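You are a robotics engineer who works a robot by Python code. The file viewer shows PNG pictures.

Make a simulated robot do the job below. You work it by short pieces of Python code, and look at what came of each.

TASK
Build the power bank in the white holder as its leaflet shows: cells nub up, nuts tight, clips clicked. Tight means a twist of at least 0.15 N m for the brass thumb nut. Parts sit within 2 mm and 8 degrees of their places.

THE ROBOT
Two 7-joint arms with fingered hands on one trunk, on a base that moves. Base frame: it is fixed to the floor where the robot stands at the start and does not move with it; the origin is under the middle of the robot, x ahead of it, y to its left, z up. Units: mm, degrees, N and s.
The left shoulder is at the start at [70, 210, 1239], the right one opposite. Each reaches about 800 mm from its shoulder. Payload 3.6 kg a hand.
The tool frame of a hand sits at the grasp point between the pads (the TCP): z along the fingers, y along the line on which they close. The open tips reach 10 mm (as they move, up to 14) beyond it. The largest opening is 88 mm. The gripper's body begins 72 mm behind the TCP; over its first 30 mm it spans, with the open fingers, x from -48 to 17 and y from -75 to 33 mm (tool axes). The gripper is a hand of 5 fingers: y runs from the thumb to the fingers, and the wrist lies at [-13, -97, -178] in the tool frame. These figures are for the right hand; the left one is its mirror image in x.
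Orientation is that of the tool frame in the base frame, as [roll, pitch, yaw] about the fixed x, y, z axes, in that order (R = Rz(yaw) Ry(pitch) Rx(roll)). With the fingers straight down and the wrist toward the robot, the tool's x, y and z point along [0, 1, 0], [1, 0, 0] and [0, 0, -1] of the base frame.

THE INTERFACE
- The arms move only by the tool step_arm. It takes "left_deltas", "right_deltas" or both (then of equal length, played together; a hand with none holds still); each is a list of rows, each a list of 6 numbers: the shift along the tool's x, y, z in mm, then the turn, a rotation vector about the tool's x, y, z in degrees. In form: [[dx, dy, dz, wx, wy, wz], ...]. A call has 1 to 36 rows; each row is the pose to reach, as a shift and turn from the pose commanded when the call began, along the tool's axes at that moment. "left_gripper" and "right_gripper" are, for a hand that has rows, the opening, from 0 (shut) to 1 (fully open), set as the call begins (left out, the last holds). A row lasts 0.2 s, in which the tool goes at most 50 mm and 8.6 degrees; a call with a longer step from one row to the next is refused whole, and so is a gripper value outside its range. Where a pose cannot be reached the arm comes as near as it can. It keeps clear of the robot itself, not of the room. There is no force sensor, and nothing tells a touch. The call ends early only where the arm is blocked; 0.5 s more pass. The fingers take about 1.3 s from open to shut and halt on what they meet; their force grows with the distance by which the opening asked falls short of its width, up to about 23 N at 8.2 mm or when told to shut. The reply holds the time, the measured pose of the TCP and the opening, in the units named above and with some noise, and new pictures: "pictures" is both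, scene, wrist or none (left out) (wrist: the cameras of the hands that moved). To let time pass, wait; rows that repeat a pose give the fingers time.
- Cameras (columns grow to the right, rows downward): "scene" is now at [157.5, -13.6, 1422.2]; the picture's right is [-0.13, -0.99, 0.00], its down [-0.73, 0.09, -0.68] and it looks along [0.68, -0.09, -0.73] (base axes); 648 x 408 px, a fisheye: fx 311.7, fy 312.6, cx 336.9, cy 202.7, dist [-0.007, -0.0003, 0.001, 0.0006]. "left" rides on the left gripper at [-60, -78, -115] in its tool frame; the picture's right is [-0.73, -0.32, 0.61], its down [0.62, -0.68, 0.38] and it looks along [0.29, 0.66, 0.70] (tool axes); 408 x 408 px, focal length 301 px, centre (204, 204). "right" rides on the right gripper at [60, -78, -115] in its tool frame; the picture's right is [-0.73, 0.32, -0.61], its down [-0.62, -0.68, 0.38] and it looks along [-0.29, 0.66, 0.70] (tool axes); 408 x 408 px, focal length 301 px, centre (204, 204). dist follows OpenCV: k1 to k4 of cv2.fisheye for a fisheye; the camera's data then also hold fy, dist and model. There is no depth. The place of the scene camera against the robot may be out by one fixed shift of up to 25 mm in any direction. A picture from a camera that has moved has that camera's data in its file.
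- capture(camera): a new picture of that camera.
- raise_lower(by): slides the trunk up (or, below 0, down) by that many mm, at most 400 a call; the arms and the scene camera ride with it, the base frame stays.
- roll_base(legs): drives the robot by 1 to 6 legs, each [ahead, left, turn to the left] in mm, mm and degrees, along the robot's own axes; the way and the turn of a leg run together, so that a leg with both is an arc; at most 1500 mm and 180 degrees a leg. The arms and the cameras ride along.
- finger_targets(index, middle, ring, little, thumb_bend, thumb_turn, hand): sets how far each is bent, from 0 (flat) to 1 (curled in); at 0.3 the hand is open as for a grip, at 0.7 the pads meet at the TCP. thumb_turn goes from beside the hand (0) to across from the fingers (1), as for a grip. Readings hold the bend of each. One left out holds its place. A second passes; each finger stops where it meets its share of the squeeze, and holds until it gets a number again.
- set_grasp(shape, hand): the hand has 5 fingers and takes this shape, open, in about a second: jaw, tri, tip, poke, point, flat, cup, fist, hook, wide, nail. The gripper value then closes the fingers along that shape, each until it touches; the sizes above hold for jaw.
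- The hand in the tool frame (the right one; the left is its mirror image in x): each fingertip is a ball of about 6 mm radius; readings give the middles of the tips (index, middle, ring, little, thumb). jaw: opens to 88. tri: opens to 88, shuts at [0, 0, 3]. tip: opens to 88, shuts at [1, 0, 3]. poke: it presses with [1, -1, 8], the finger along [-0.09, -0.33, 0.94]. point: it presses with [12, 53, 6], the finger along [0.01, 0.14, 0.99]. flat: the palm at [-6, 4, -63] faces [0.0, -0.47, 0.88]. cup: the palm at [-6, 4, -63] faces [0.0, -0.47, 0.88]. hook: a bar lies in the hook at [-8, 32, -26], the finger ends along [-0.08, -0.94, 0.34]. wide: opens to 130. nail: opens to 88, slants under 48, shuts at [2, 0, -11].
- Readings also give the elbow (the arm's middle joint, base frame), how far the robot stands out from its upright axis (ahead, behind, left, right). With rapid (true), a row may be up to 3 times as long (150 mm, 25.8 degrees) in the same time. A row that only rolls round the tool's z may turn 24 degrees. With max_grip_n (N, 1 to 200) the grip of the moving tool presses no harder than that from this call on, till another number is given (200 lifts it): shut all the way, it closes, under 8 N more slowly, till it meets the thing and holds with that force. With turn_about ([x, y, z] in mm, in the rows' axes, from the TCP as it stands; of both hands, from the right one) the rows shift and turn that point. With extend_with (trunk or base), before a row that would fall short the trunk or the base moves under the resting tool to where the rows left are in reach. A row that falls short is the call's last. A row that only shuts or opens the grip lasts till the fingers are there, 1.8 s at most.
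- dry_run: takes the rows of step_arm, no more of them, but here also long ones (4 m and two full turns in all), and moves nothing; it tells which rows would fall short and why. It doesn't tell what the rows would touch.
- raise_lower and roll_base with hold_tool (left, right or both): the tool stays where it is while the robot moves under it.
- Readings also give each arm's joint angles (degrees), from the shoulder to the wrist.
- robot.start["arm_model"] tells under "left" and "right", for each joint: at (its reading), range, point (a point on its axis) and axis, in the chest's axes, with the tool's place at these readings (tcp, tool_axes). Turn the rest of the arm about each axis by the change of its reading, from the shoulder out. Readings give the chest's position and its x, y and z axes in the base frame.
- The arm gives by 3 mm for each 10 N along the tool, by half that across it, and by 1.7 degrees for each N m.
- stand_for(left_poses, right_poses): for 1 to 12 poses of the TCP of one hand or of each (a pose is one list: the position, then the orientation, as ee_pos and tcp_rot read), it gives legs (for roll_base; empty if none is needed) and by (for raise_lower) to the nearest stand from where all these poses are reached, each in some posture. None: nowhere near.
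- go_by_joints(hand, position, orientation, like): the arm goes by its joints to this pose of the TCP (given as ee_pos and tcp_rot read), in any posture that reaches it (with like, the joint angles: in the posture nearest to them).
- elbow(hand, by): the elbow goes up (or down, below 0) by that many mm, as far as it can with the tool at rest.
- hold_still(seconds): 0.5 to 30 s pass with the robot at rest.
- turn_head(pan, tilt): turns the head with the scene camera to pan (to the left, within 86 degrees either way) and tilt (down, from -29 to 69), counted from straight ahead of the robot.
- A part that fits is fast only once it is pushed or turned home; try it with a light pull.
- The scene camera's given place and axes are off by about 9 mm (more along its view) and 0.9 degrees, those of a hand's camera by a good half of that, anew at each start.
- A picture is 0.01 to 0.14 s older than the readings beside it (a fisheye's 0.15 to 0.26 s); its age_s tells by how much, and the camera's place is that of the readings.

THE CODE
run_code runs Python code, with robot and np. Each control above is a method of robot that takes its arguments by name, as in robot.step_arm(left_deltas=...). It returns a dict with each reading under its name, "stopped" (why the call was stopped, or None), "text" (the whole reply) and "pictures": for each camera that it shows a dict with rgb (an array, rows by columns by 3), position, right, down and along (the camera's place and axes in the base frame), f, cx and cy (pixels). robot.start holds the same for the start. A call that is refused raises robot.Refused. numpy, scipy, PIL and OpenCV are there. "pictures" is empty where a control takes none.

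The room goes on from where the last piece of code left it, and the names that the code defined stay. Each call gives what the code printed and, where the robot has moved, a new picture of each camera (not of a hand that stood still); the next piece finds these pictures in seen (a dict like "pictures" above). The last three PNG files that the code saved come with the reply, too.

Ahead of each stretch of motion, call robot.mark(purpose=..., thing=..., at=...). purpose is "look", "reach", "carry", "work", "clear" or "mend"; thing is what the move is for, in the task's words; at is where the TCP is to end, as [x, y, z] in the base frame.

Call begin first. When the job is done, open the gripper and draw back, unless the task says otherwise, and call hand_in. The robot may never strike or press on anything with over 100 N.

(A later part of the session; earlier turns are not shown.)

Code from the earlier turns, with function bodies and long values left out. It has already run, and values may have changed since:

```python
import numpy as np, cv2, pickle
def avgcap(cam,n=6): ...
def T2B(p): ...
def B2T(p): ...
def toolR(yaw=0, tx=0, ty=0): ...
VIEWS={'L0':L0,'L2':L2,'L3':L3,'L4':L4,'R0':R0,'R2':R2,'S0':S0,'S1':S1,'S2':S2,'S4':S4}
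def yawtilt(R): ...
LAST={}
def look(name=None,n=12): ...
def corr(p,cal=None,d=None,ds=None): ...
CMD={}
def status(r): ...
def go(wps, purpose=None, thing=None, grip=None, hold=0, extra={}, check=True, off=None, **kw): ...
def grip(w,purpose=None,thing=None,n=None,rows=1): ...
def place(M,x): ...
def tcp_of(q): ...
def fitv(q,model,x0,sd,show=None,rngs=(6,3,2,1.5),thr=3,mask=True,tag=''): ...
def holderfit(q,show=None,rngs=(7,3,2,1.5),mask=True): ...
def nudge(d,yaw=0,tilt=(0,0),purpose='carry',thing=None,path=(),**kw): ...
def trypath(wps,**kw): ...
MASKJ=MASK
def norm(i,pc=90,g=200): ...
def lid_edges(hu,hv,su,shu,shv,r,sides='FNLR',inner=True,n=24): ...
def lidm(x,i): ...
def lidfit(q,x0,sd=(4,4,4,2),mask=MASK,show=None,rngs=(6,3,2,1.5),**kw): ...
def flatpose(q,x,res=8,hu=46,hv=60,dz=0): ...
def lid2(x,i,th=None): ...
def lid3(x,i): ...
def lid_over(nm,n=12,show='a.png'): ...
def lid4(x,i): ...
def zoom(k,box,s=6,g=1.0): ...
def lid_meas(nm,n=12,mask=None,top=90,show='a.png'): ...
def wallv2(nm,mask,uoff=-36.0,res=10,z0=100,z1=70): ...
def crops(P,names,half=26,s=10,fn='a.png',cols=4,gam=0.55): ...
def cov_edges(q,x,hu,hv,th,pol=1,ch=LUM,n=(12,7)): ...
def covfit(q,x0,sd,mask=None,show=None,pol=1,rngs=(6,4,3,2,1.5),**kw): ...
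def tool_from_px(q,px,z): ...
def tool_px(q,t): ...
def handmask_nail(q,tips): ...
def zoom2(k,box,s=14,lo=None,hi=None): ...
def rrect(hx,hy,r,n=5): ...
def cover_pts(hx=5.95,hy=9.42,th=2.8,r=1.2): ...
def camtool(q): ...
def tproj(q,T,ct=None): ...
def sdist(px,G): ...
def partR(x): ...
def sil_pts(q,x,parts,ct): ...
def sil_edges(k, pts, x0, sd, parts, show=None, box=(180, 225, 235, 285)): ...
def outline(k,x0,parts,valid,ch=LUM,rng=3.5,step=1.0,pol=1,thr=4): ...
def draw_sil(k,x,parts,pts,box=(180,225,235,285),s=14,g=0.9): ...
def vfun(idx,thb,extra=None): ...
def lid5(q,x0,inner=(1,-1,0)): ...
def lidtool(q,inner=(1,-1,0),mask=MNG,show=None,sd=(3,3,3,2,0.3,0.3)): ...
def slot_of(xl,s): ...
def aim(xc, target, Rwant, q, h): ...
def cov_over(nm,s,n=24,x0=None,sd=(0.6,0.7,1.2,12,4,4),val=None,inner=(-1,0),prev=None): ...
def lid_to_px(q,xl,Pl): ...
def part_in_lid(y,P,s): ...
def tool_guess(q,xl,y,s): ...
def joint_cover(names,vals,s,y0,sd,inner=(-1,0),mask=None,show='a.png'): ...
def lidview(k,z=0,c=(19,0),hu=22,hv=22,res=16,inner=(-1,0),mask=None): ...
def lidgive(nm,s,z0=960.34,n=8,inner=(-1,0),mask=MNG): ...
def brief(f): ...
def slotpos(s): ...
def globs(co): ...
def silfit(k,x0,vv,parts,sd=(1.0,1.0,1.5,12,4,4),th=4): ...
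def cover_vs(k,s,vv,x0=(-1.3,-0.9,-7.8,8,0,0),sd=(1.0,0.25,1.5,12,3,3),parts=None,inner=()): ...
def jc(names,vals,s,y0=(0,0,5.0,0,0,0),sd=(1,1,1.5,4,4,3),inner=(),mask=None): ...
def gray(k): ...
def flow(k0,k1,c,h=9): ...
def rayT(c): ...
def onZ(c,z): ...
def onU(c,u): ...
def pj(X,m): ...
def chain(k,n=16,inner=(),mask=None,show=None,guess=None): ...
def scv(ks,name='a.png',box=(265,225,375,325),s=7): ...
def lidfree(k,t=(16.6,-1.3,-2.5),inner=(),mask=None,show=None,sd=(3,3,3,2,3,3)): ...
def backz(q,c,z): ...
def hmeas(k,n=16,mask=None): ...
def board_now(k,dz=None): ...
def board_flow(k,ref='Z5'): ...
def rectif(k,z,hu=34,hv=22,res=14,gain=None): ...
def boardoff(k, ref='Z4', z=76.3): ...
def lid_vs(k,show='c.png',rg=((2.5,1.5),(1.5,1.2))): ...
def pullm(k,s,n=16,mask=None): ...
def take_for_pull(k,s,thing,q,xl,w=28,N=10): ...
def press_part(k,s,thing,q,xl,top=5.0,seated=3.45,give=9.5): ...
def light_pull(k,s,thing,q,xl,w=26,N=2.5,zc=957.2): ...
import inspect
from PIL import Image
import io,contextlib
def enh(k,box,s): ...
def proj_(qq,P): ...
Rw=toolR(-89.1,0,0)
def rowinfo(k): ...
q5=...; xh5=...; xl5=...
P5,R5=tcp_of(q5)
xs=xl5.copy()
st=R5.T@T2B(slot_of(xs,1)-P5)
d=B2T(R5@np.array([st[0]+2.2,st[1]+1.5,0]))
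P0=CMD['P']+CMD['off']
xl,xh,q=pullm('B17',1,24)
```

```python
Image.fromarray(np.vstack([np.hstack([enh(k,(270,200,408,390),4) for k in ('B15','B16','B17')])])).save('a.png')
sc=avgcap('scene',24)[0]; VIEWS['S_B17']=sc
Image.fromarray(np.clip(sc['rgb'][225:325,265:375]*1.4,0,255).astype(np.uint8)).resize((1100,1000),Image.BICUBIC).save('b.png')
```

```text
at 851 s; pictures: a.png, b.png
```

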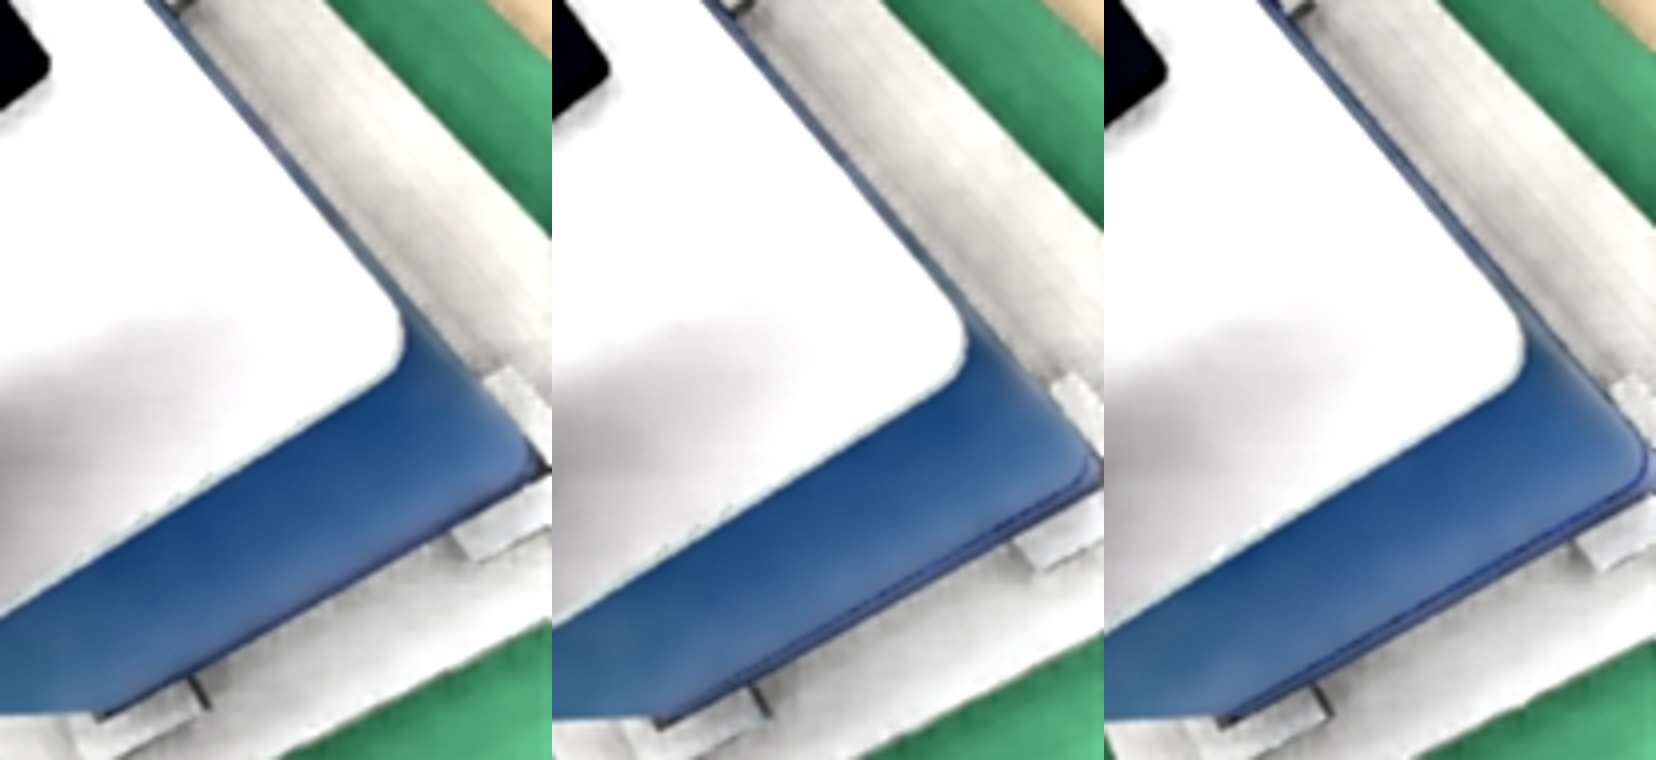

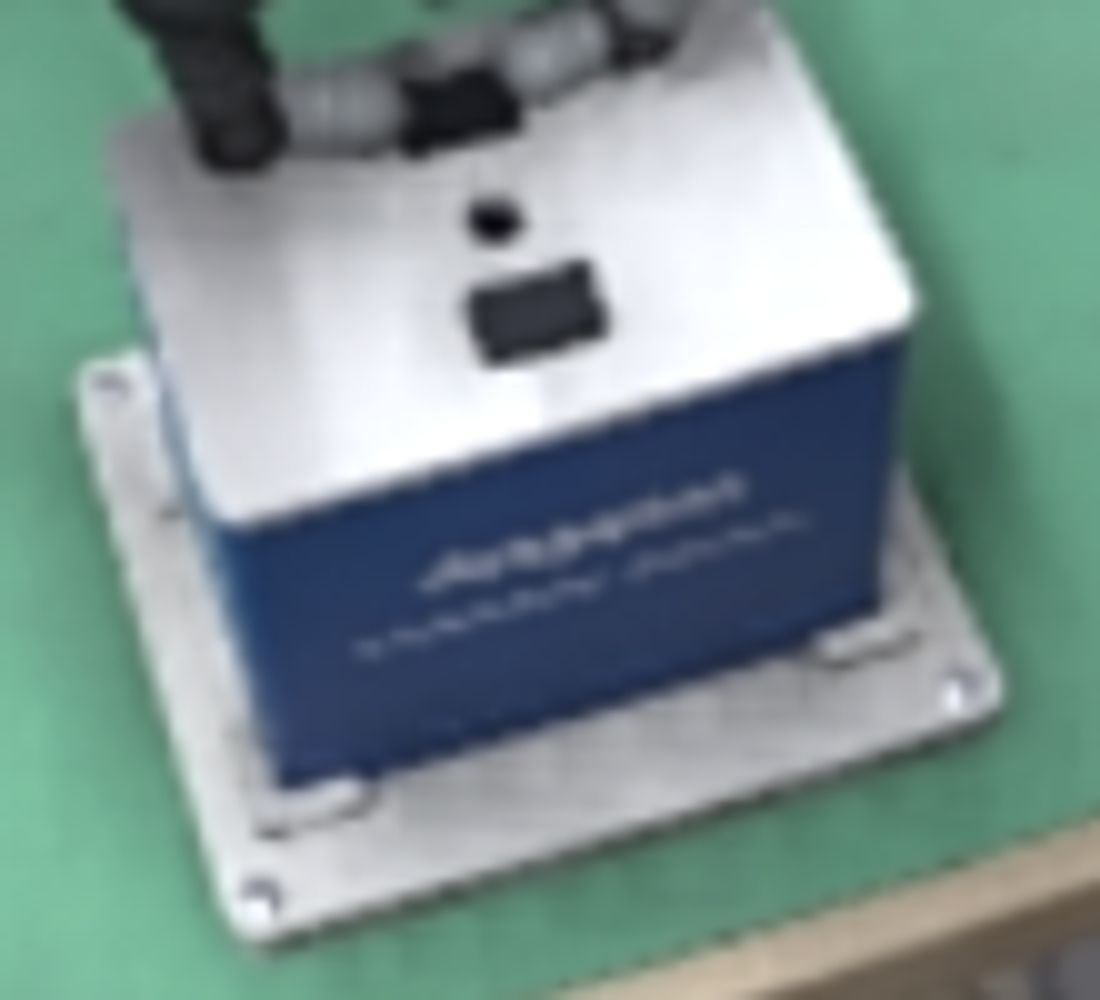

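```python
for k in ['V10','V12','V15','V17','V18','V19','V20','V21','W0']:
    v=VIEWS[k]; qq=corr(v); Pk,Rk=tcp_of(qq)
    print(k,Pk.round(1),yawtilt(Rk).round(1),v['open'],v['tips'].round(0).tolist(),np.round(v['r']['left_joints'] if 'left_joints' in v['r'] else 0))
print(list(VIEWS['V18']['r'].keys()))
Image.fromarray(np.hstack([np.clip(VIEWS[k]['rgb'],0,255).astype(np.uint8) for k in ('V17','V18','V19','V20')])).save('a.png')
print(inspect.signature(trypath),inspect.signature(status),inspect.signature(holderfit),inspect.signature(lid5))
```

```text
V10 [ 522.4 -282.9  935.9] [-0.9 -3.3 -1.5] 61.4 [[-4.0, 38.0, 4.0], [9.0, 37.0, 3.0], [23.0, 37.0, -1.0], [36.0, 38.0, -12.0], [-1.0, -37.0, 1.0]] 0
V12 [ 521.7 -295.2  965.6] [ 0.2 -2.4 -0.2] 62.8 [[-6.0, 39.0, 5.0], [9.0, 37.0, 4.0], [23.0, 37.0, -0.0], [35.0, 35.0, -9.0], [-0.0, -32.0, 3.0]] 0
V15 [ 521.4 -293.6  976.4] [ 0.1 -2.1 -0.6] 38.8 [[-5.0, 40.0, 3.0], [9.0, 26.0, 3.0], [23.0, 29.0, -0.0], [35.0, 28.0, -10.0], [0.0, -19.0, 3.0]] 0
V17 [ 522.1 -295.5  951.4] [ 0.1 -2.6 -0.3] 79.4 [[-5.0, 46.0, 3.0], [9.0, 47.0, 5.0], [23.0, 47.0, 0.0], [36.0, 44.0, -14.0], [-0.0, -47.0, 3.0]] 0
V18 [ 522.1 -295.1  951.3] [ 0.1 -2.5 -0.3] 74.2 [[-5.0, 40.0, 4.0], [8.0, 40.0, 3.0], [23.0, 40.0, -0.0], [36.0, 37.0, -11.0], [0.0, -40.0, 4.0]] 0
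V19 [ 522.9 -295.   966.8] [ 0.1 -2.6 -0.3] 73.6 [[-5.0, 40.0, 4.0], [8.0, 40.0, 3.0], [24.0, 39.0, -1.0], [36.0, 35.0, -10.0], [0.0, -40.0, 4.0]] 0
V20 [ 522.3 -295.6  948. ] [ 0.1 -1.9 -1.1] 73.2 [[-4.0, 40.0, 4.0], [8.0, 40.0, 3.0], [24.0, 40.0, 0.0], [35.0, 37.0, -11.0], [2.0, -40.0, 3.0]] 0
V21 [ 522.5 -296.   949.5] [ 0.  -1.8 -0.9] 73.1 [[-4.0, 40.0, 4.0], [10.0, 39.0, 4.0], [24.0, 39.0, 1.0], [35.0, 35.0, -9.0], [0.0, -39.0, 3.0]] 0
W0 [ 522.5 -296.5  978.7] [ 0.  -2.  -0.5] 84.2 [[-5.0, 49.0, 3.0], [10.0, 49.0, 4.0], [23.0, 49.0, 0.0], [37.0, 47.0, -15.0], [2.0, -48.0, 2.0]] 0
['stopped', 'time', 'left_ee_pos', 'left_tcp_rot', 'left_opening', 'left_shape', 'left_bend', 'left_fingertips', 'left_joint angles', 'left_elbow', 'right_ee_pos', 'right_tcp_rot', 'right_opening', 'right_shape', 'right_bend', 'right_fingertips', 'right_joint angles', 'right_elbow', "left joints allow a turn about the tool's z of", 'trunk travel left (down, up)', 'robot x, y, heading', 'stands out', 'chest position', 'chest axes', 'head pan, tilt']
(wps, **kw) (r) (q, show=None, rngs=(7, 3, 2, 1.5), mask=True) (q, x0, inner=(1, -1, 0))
at 851 s; pictures: a.png
```

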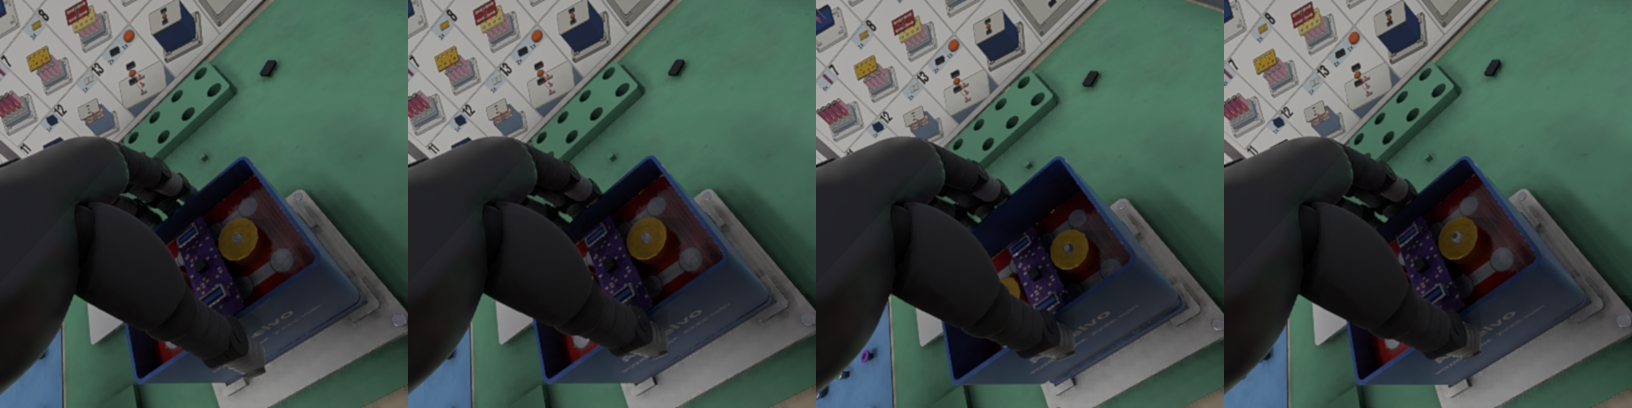

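```python
P0=CMD['P']+CMD['off']; RJ=toolR(0.3,-2.5,-0.2); print(yawtilt(RJ), yawtilt(tcp_of(corr(VIEWS['V18']))[1]))
PJ=np.array([522.2,-295.2,951.3])
wps=[(P0+[0,0,0.3],Rw,0.15),(P0+[0,0,9],Rw,5),(np.array([530,-294,978]),toolR(-50,-1,0),12),(PJ+[0,0,30],RJ,12)]
print(trypath(wps+[(PJ,RJ,12)]))
print(VIEWS['V18']['r']['left_joint angles'],LAST['r']['left_joint angles'], VIEWS['V18']['r']['chest position'],LAST['r']['chest position'])
```

```text
[ 0.3 -0.2 -2.5] [ 0.05772064 -2.49550875 -0.33043544]
(19, 'every row is in reach\nleft fingertips at the last pose, as now bent (base frame): [[600.0, -117.0, 963.0], [582.0, -113.0, 996.0], [575.0, -101.0, 1002.0], [570.0, -92.0, 1006.0], [575.0, -125.0, 961.0]]')
[131.8, 9.1, -126.4, 128.8, 77.7, -69.1, 140.1] [114.9, 42.4, -117.3, 122.3, 92.7, -35.5, 12.2] [175.9, -118.5, 1129.6] [175.1, -118.5, 1129.8]
at 851 s; pictures: scene
```

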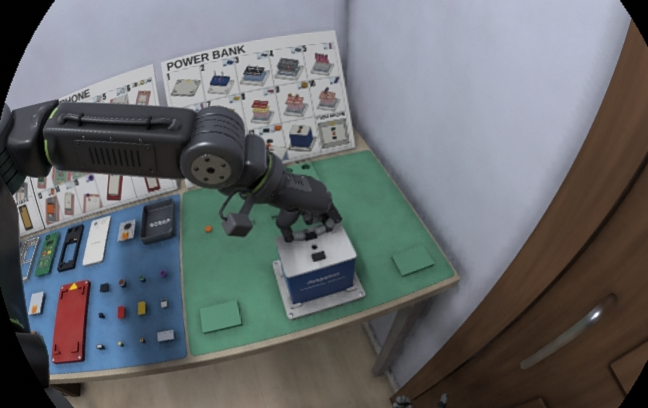

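```python
RJ=toolR(0.4,-0.1,-2.5); print(yawtilt(RJ))
wps=[(P0+[0,0,0.3],Rw,0.15),(P0+[0,0,9],Rw,5),(np.array([530,-294,978]),toolR(-50,0,-1),12),(PJ+[0,0,30],RJ,12)]
r=go(wps,'mend','blue sleeve',grip=30)
r=robot.set_grasp(shape='jaw',hand='left'); LAST['r']=r; status(r)
look('B18',12); q=corr(VIEWS['B18'])
print(r['left_fingertips'],r['left_opening'])
xh=holderfit(q,mask=MASKJ,show='a.png'); Pk,Rk=tcp_of(q); print(xh.round(2),Pk.round(2),(Rk.T@T2B(xh[:3]+[0,0,87.45]-Pk)).round(2))
q_=corr(VIEWS['V17']); xh_=holderfit(q_,mask=MASKJ); Pk_,Rk_=tcp_of(q_); print('V17 hand-holder',(Pk_-xh_[:3]).round(2),'now',(Pk-xh[:3]).round(2))
q_=corr(VIEWS['V18']); xh_=holderfit(q_,mask=MASKJ); Pk_,Rk_=tcp_of(q_); print('V18 hand-holder',(Pk_-xh_[:3]).round(2))
```

```text
[ 0.4 -2.5 -0.1]
t=855.5 TCP [522.6, -296.4, 981.1] yaw/tilt [0.38, -2.75, -0.25]  err [-0.1, -0.4, -2.2] rot [-0.25, -0.15, -0.02] open 30.1 q [134, 12, -122, 128, 82, -72, 135] 
t=856.4 TCP [522.6, -296.5, 981.1] yaw/tilt [0.32, -2.68, -0.24]  err [-0.1, -0.5, -2.2] rot [-0.18, -0.14, -0.09] open 78.9 q [134, 12, -122, 128, 82, -72, 135] 
[[-4.1, 49.0, 2.2], [8.9, 46.0, 3.0], [23.4, 42.7, 2.1], [35.4, 40.4, -11.7], [-0.8, -50.4, 1.1]] 78.9
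holder pose [521.86, -292.34, 870.73, 0.43] n 68/72 mad 0.05 sd [0.04, 0.04, 0.2] | rel TCP [-0.72, 4.1, -110.42] hand yaw [0.32, -2.69, -0.24]
[ 521.86 -292.34  870.73    0.43] [ 522.57 -296.44  981.15] [ 5.17 -0.79 22.75]
holder pose [521.84, -291.99, 870.92, 0.51] n 75/80 mad 0.09 sd [0.04, 0.03, 0.14] | rel TCP [-0.26, 3.5, -80.5] hand yaw [0.12, -2.57, -0.29]
V17 hand-holder [ 0.26 -3.5  80.5 ] now [  0.72  -4.1  110.42]
holder pose [521.92, -292.01, 871.16, 0.48] n 69/77 mad 0.10 sd [0.04, 0.03, 0.16] | rel TCP [-0.22, 3.07, -80.18] hand yaw [0.06, -2.5, -0.33]
V18 hand-holder [ 0.22 -3.07 80.18]
at 858 s; pictures: scene, left, a.png
```

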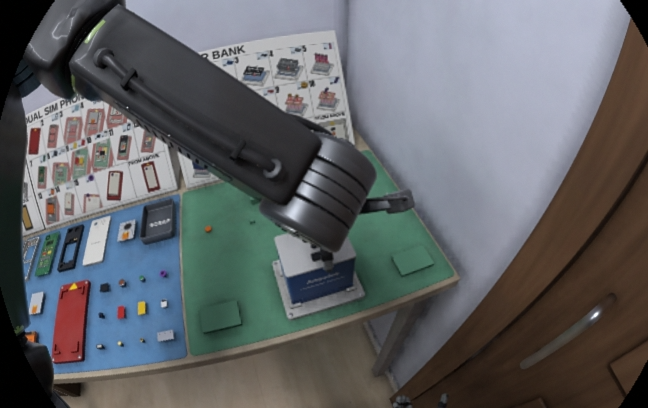

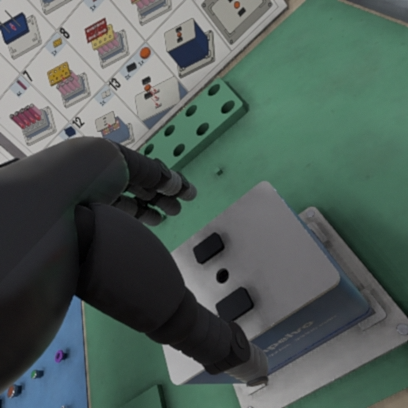

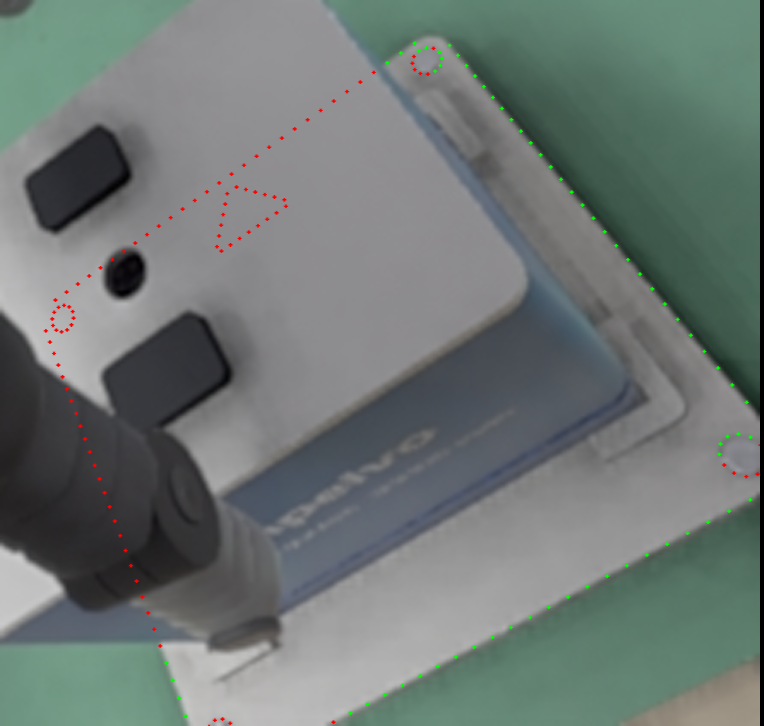

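```python
P0=CMD['P']+CMD['off']
r=go([(P0+[-0.1,0.2,-5],RJ,5),(P0+[-0.45,0.8,-29.5],RJ,9)],'mend','blue sleeve',grip=82,extra={'max_grip_n':23})
print(r['left_fingertips'])
def chainJ(k,n=16,guess=(0,0,88.6,0.9,0,0),show=None):
    if n: look(k,n)
    qq=corr(VIEWS[k]); Pk,Rk=tcp_of(qq)
    with contextlib.redirect_stdout(io.StringIO()):
        xh=holderfit(qq,mask=MJ2)
        x0=np.r_[xh[:3]+guess[:3],guess[3:]]
        for it in range(2):
            M=lid5(qq,x0,())
            x0=fitv(qq,lambda x_,p_: place(M,x_),x0,[3,3,4,2,4,4],mask=MJ2,tag='lid',rngs=(6,3,2,1.5),show=show)
    print(k,'CMDz %.2f'%CMD['P'][2],'hand-holder',(Pk-xh[:3]).round(2),'rel %.2f'%(Pk[2]-xh[2]-CMD['P'][2]+872.2),'| lid-holder',(x0[:3]-xh[:3]).round(2),'yaw %.2f'%(x0[3]-xh[3]),'tilt',x0[4:].round(2),'| open',VIEWS[k]['open'])
    return x0,xh,qq
MJ2=MASKJ
xl,xh,q=chainJ('B19',show='a.png')
Image.fromarray((np.clip(VIEWS['B19']['rgb']*1.3,0,255)*np.where(MASKJ[...,None],0.5,1)).astype(np.uint8)).resize((816,816)).save('b.png')
```

```text
t=861.4 TCP [522.5, -294.3, 950.4] yaw/tilt [0.38, -2.6, -0.32]  err [0.3, 0.9, -3.4] rot [-0.1, -0.22, -0.02] open 80.0 q [130, 10, -125, 129, 77, -71, 140] 
Traceback (most recent call last):
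  File "code422", line 3, in <module>
    print(r['left_fingertips'])
          ~^^^^^^^^^^^^^^^^^^^
TypeError: tuple indices must be integers or slices, not str
at 861 s; pictures: scene, left
```

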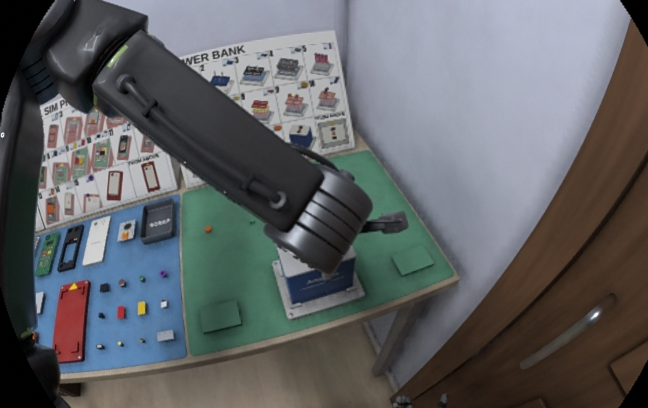

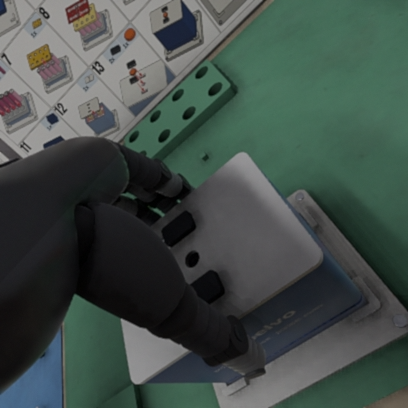

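```python
print(LAST['r']['left_fingertips'])
def chainJ(k,n=16,guess=(0,0,88.6,0.9,0,0),show=None):
    if n: look(k,n)
    guess=np.array(guess,float)
    qq=corr(VIEWS[k]); Pk,Rk=tcp_of(qq)
    with contextlib.redirect_stdout(io.StringIO()):
        xh=holderfit(qq,mask=MJ2)
        x0=np.r_[xh[:3]+guess[:3],guess[3:]]
        for it in range(2):
            M=lid5(qq,x0,())
            x0=fitv(qq,lambda x_,p_: place(M,x_),x0,[3,3,4,2,4,4],mask=MJ2,tag='lid',rngs=(6,3,2,1.5),show=show)
    print(k,'CMDz %.2f'%CMD['P'][2],'hand-holder',(Pk-xh[:3]).round(2),'rel %.2f'%(Pk[2]-xh[2]-CMD['P'][2]+872.2),'| lid-holder',(x0[:3]-xh[:3]).round(2),'yaw %.2f'%(x0[3]-xh[3]),'tilt',x0[4:].round(2),'| open',VIEWS[k]['open'])
    return x0,xh,qq
MJ2=MASKJ
xl,xh,q=chainJ('B19',show='a.png')
Image.fromarray((np.clip(VIEWS['B19']['rgb']*1.5,0,255)*np.where(MASKJ[...,None],0.5,1)).astype(np.uint8)).resize((816,816)).save('b.png')
```

```text
[[-4.5, 46.6, 2.9], [9.1, 46.8, 3.5], [22.7, 48.4, -0.1], [37.0, 45.4, -14.7], [-0.6, -47.7, 2.1]]
B19 CMDz 953.80 hand-holder [ 0.52 -2.92 80.46] rel -1.14 | lid-holder [ 0.02 -0.03 88.68] yaw 0.78 tilt [ 0.41 -0.76] | open 80.0
at 861 s; pictures: a.png, b.png
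```

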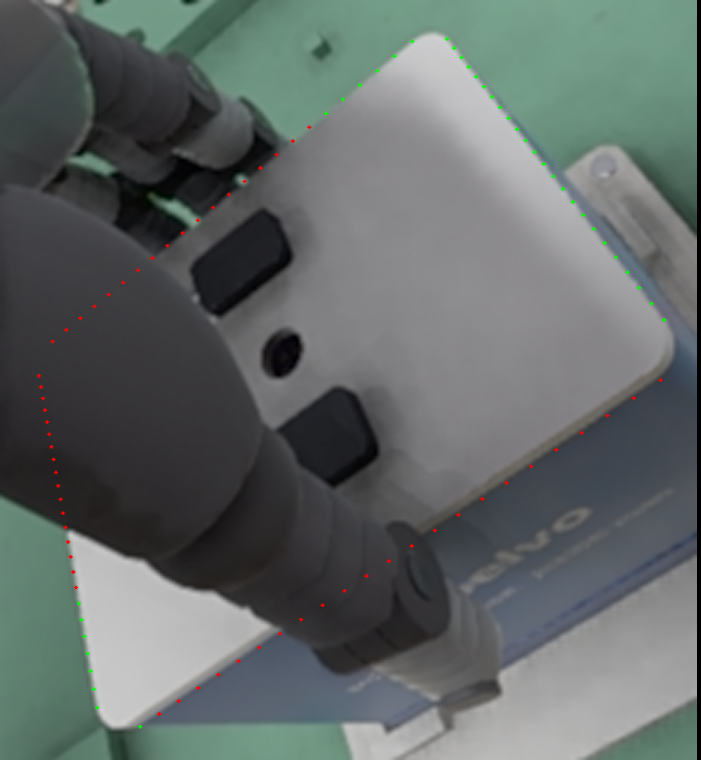

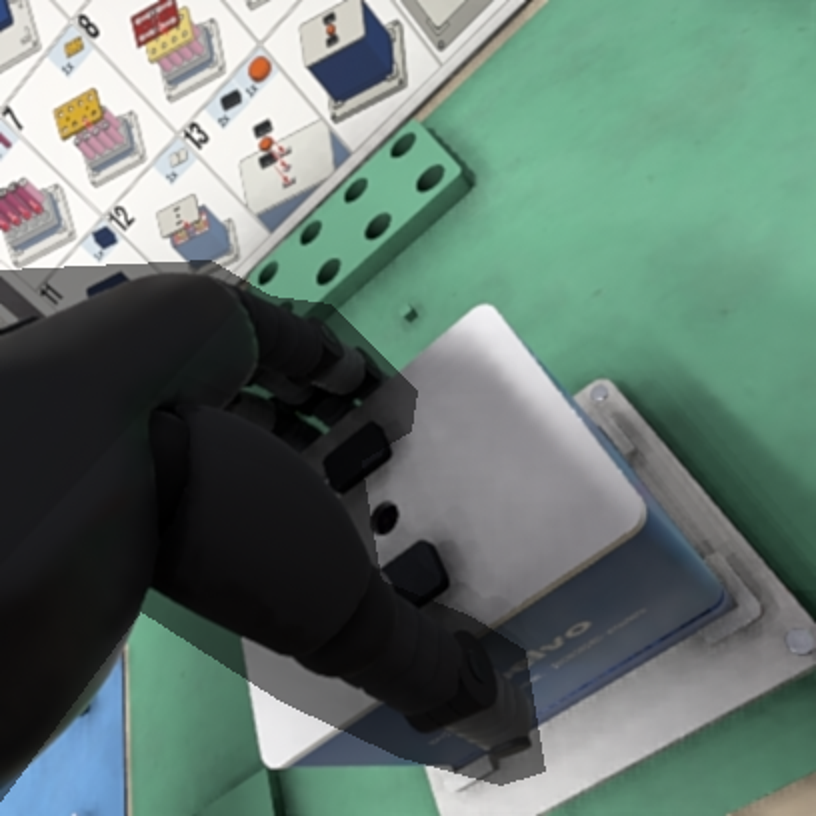

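```python
grip(0,'mend','blue sleeve',23,3)
xl,xh,q=chainJ('B20')
nudge((0,0,13.5),purpose='mend',thing='blue sleeve',v=4.5)
xl,xh,q=chainJ('B21',guess=(0,0,101,0.9,0,0))
Image.fromarray(np.hstack([enh(k,(200,190,408,408),3) for k in ('B19','B20','B21')])).save('a.png')
```

```text
t=862.8 TCP [523.1, -293.9, 951.3] yaw/tilt [0.18, -2.64, -0.27]  err [0.8, 1.3, -2.5] rot [-0.13, -0.17, -0.22] open 65.4 q [130, 11, -125, 129, 77, -71, 140] 
   tips [-4.2, 39.4, 2.8] [-1.4, -40.0, 3.4] bend [0.4, 0.4, 0.4, 0.42, 0.43, 0.98]
B20 CMDz 953.80 hand-holder [ 0.43 -2.92 80.28] rel -1.32 | lid-holder [ 0.07  0.07 88.69] yaw 1.07 tilt [ 0.4  -0.68] | open 65.4
t=864.1 TCP [523.0, -295.0, 963.9] yaw/tilt [0.09, -2.59, -0.22]  err [0.8, 0.2, -3.4] rot [-0.09, -0.12, -0.32] open 65.5 q [132, 12, -124, 129, 79, -72, 138] 
B21 CMDz 967.30 hand-holder [ 0.52 -3.19 93.74] rel -1.36 | lid-holder [  0.17   0.01 102.05] yaw 1.10 tilt [ 0.08 -0.42] | open 65.5
at 864 s; pictures: scene, left, a.png
```

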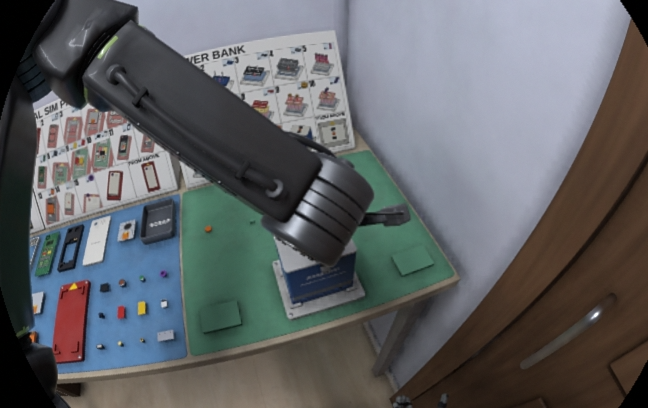

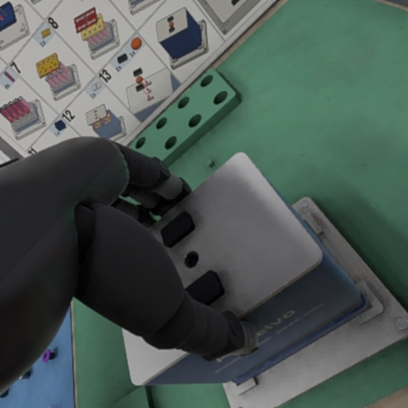

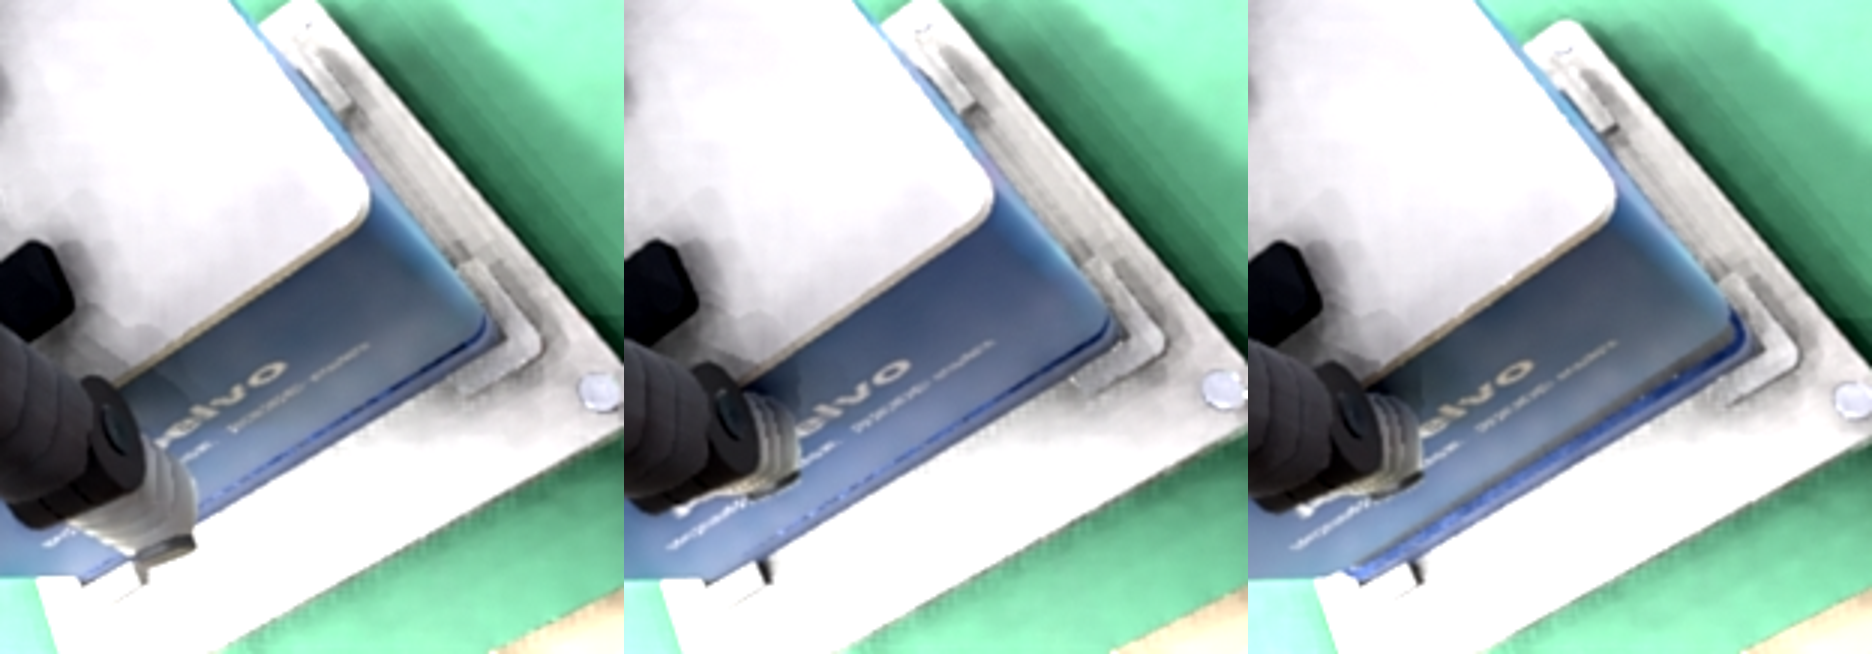

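```python
nudge((-0.1,0.1,-14.0),purpose='mend',thing='blue sleeve',v=3.5)
xl,xh,q=chainJ('B22')
Image.fromarray(np.hstack([enh(k,(200,190,408,408),3) for k in ('B20','B22','V21')])).save('a.png')
```

```text
t=865.7 TCP [522.2, -295.3, 951.7] yaw/tilt [0.26, -2.54, -0.3]  err [0.0, -0.2, -1.6] rot [-0.04, -0.2, -0.14] open 66.0 q [130, 10, -125, 129, 77, -71, 140] 
B22 CMDz 953.30 hand-holder [ 0.21 -3.57 80.85] rel -0.25 | lid-holder [-0.17 -0.47 89.08] yaw 0.91 tilt [ 0.49 -0.24] | open 66.0
at 866 s; pictures: scene, left, a.png
```

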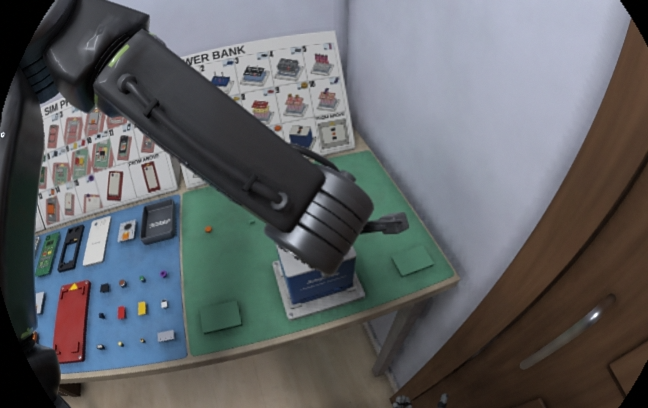

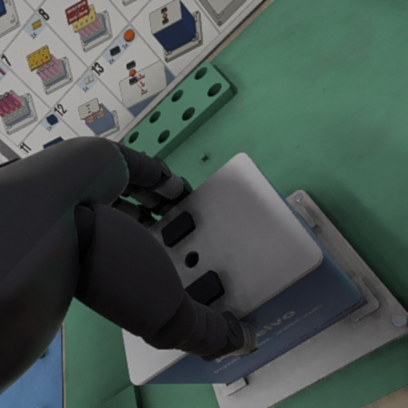

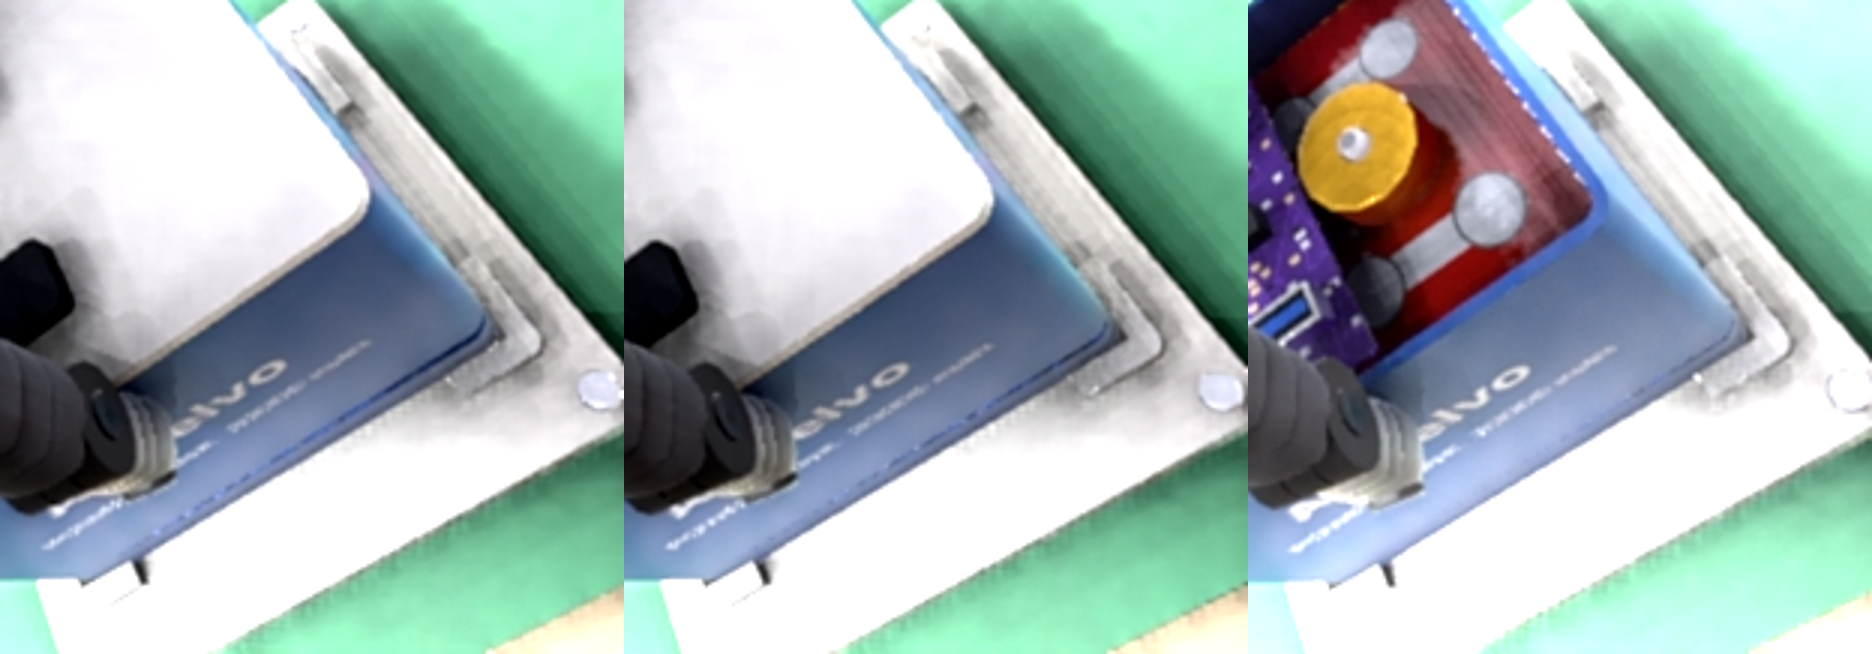

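```python
nudge((0.1,0.4,-9.0),purpose='mend',thing='blue sleeve',v=2.3,hold=1)
xl,xh,q=chainJ('B23',guess=(0,0,87.5,0.9,0,0))
print(VIEWS['B23']['tips'].round(1).tolist())
Image.fromarray(np.hstack([enh(k,(200,190,408,408),3) for k in ('B22','B23','V20')])).save('a.png')
```

```text
t=867.0 TCP [523.6, -294.0, 949.2] yaw/tilt [0.38, -2.67, -0.57]  err [1.3, 0.7, 4.9] rot [-0.16, -0.48, -0.02] open 65.9 q [130, 10, -126, 129, 76, -71, 140] 
B23 CMDz 944.30 hand-holder [ 0.25 -3.16 78.07] rel 5.97 | lid-holder [-0.12 -0.01 87.36] yaw 0.85 tilt [ 0.42 -0.57] | open 65.9
[[-4.6, 39.1, 2.6], [8.9, 39.0, 3.0], [23.4, 38.3, 0.4], [35.8, 39.2, -12.0], [-0.8, -39.3, 3.4]]
at 867 s; pictures: scene, a.png
```

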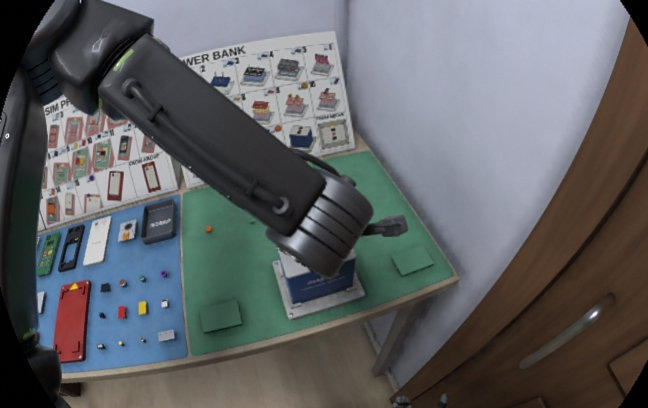

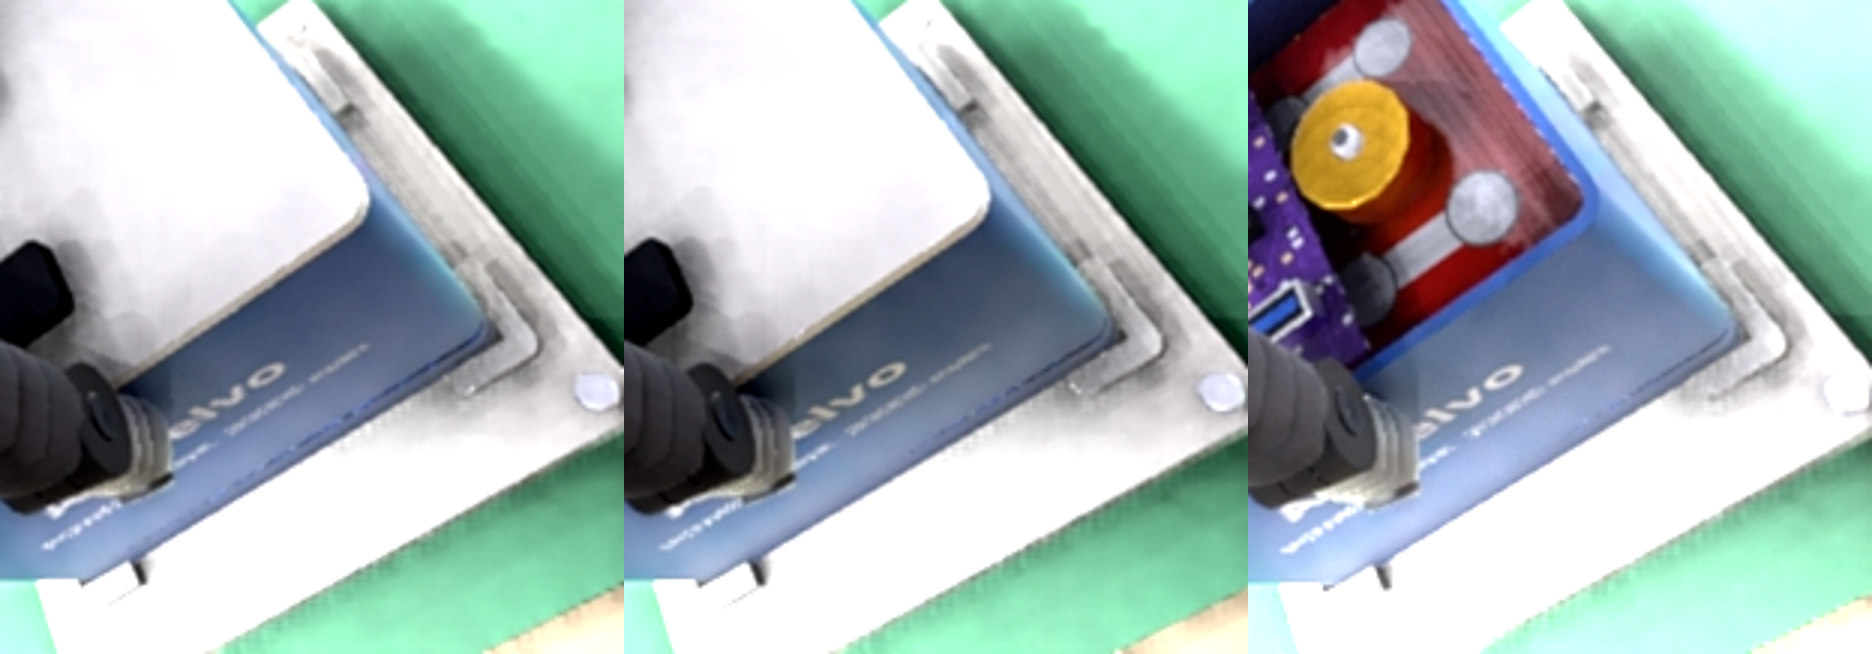

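```python
nudge((0,0,9.7),purpose='work',thing='blue sleeve',v=2.0,hold=1)
xl,xh,q=chainJ('B24',24,guess=(0,0,87.5,0.9,0,0))
Image.fromarray(np.hstack([enh(k,(200,190,408,408),3) for k in ('B22','B23','B24')])).save('a.png')
```

```text
t=868.5 TCP [522.3, -295.1, 950.5] yaw/tilt [0.38, -2.65, -0.23]  err [0.1, -0.4, -3.5] rot [-0.15, -0.13, -0.02] open 66.0 q [130, 10, -125, 129, 77, -71, 140] 
B24 CMDz 954.00 hand-holder [ 0.41 -3.02 79.47] rel -2.33 | lid-holder [-0.    0.14 87.57] yaw 0.79 tilt [ 0.24 -0.28] | open 66.0
at 869 s; pictures: scene, a.png
```

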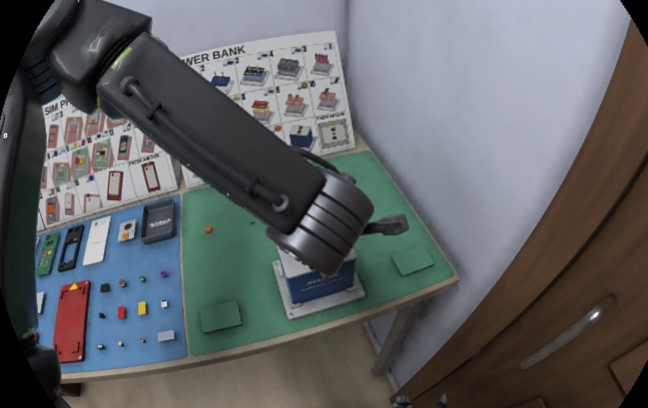

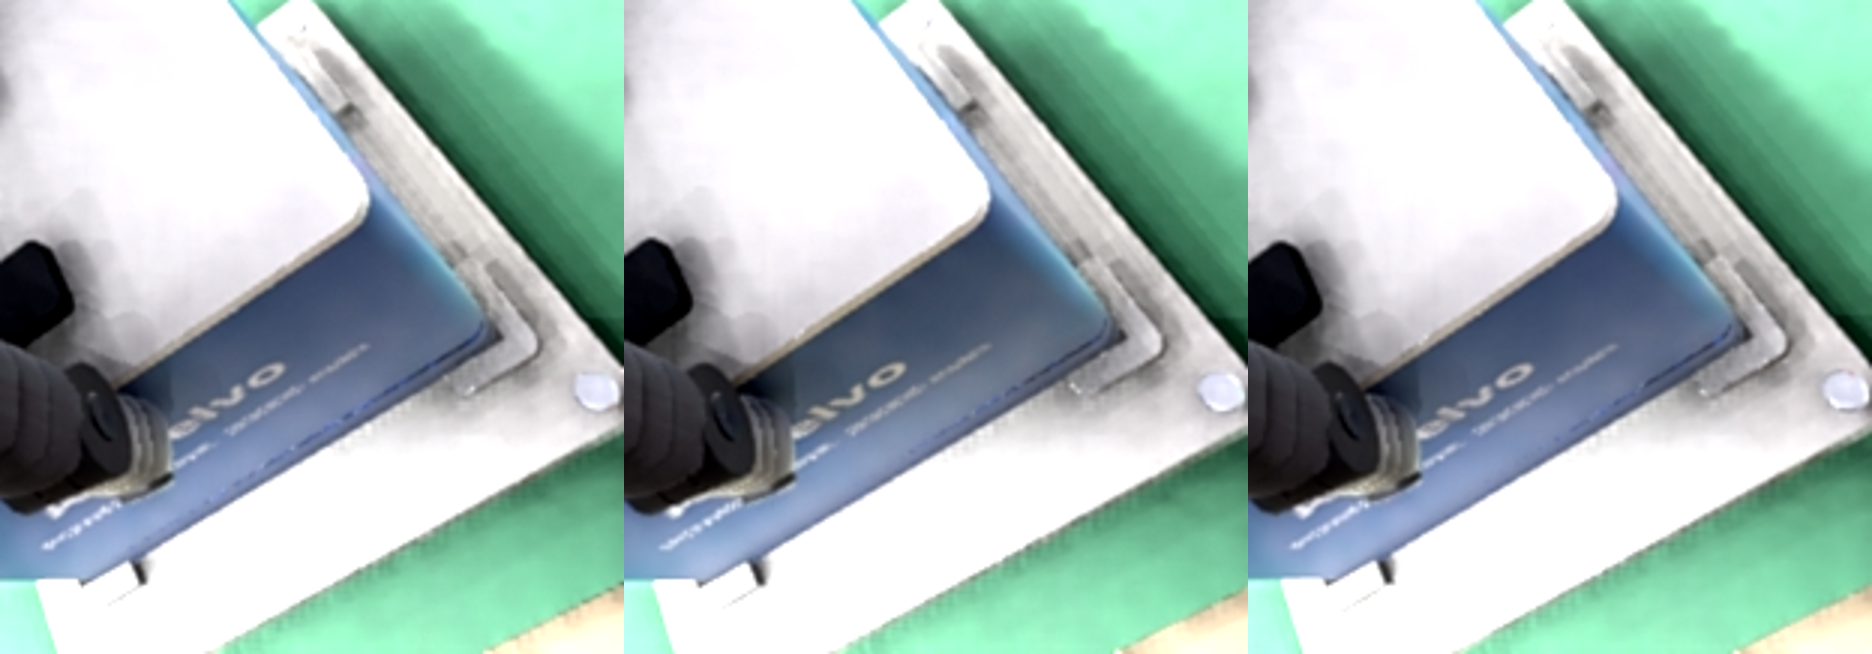

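```python
nudge((0,0,1.0),purpose='work',thing='blue sleeve',v=0.5,hold=2)
xl,xh,q=chainJ('B25',24,guess=(0,0,87.5,0.9,0,0))
Image.fromarray(np.hstack([enh(k,(270,260,408,360),4) for k in ('B23','B24','B25')])).save('a.png')
```

```text
t=869.6 TCP [522.0, -294.0, 951.0] yaw/tilt [0.18, -2.58, -0.33]  err [-0.2, 0.7, -4.0] rot [-0.08, -0.23, -0.22] open 66.5 q [130, 10, -125, 129, 77, -71, 140] 
B25 CMDz 955.00 hand-holder [ 0.3  -3.2  79.81] rel -2.99 | lid-holder [-0.06 -0.12 87.54] yaw 0.86 tilt [ 0.33 -0.25] | open 66.5
at 870 s; pictures: scene, a.png
```

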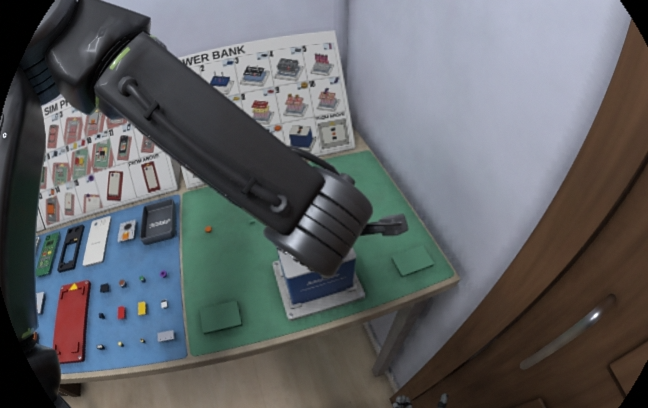

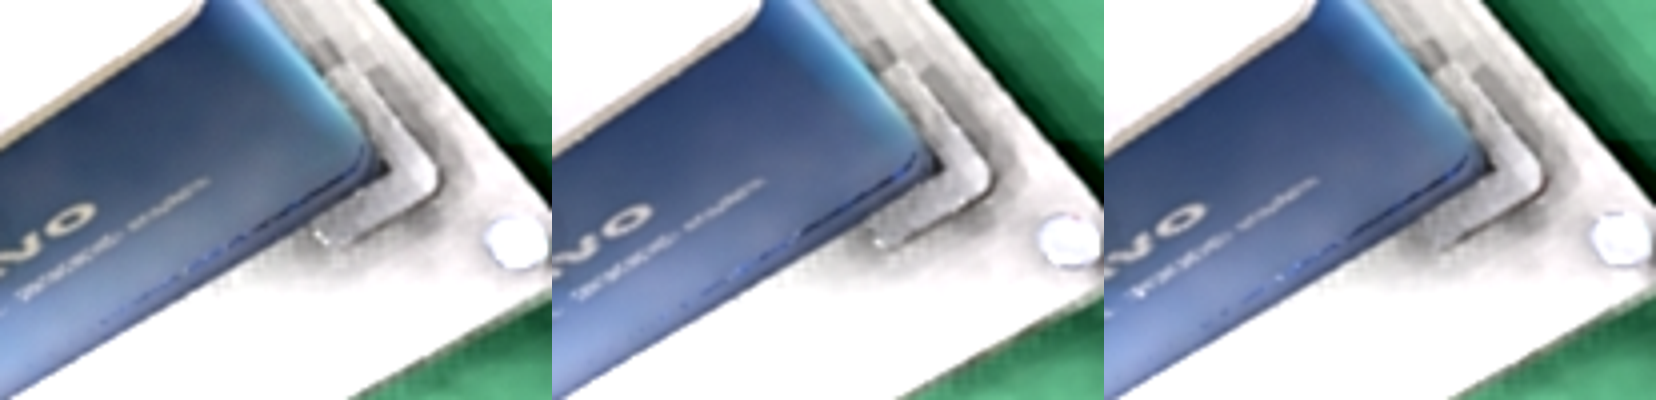

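```python
P0=CMD['P']+CMD['off']; RB2=toolR(-89.1,0,0)
BP=np.array([694.8,-118.2,867.7])
hov=np.r_[(BP-B2T(RB2@np.array([-2.0,-1.0,0])))[:2],898.0]; print(hov)
w1=[(P0+[0,0,-1.6],RJ,0.55)]
w2=[(P0+[0,0,12],RJ,8),(P0+[4,4,34],RJ,14),(np.array([600,-215,975]),toolR(-45,0,-1),24),(np.array([675,-138,925]),toolR(-82,0,0),24),(hov,RB2,16)]
print(trypath(w1+w2+[(np.r_[hov[:2],858.0],RB2,10)]))
```

```text
[ 696.81546058 -119.168462    898.        ]
(25, 'every row is in reach\nleft fingertips at the last pose, as now bent (base frame): [[709.0, 63.0, 853.0], [722.0, 68.0, 853.0], [736.0, 72.0, 857.0], [748.0, 77.0, 870.0], [689.0, 139.0, 854.0]]')
at 870 s; pictures: scene
```

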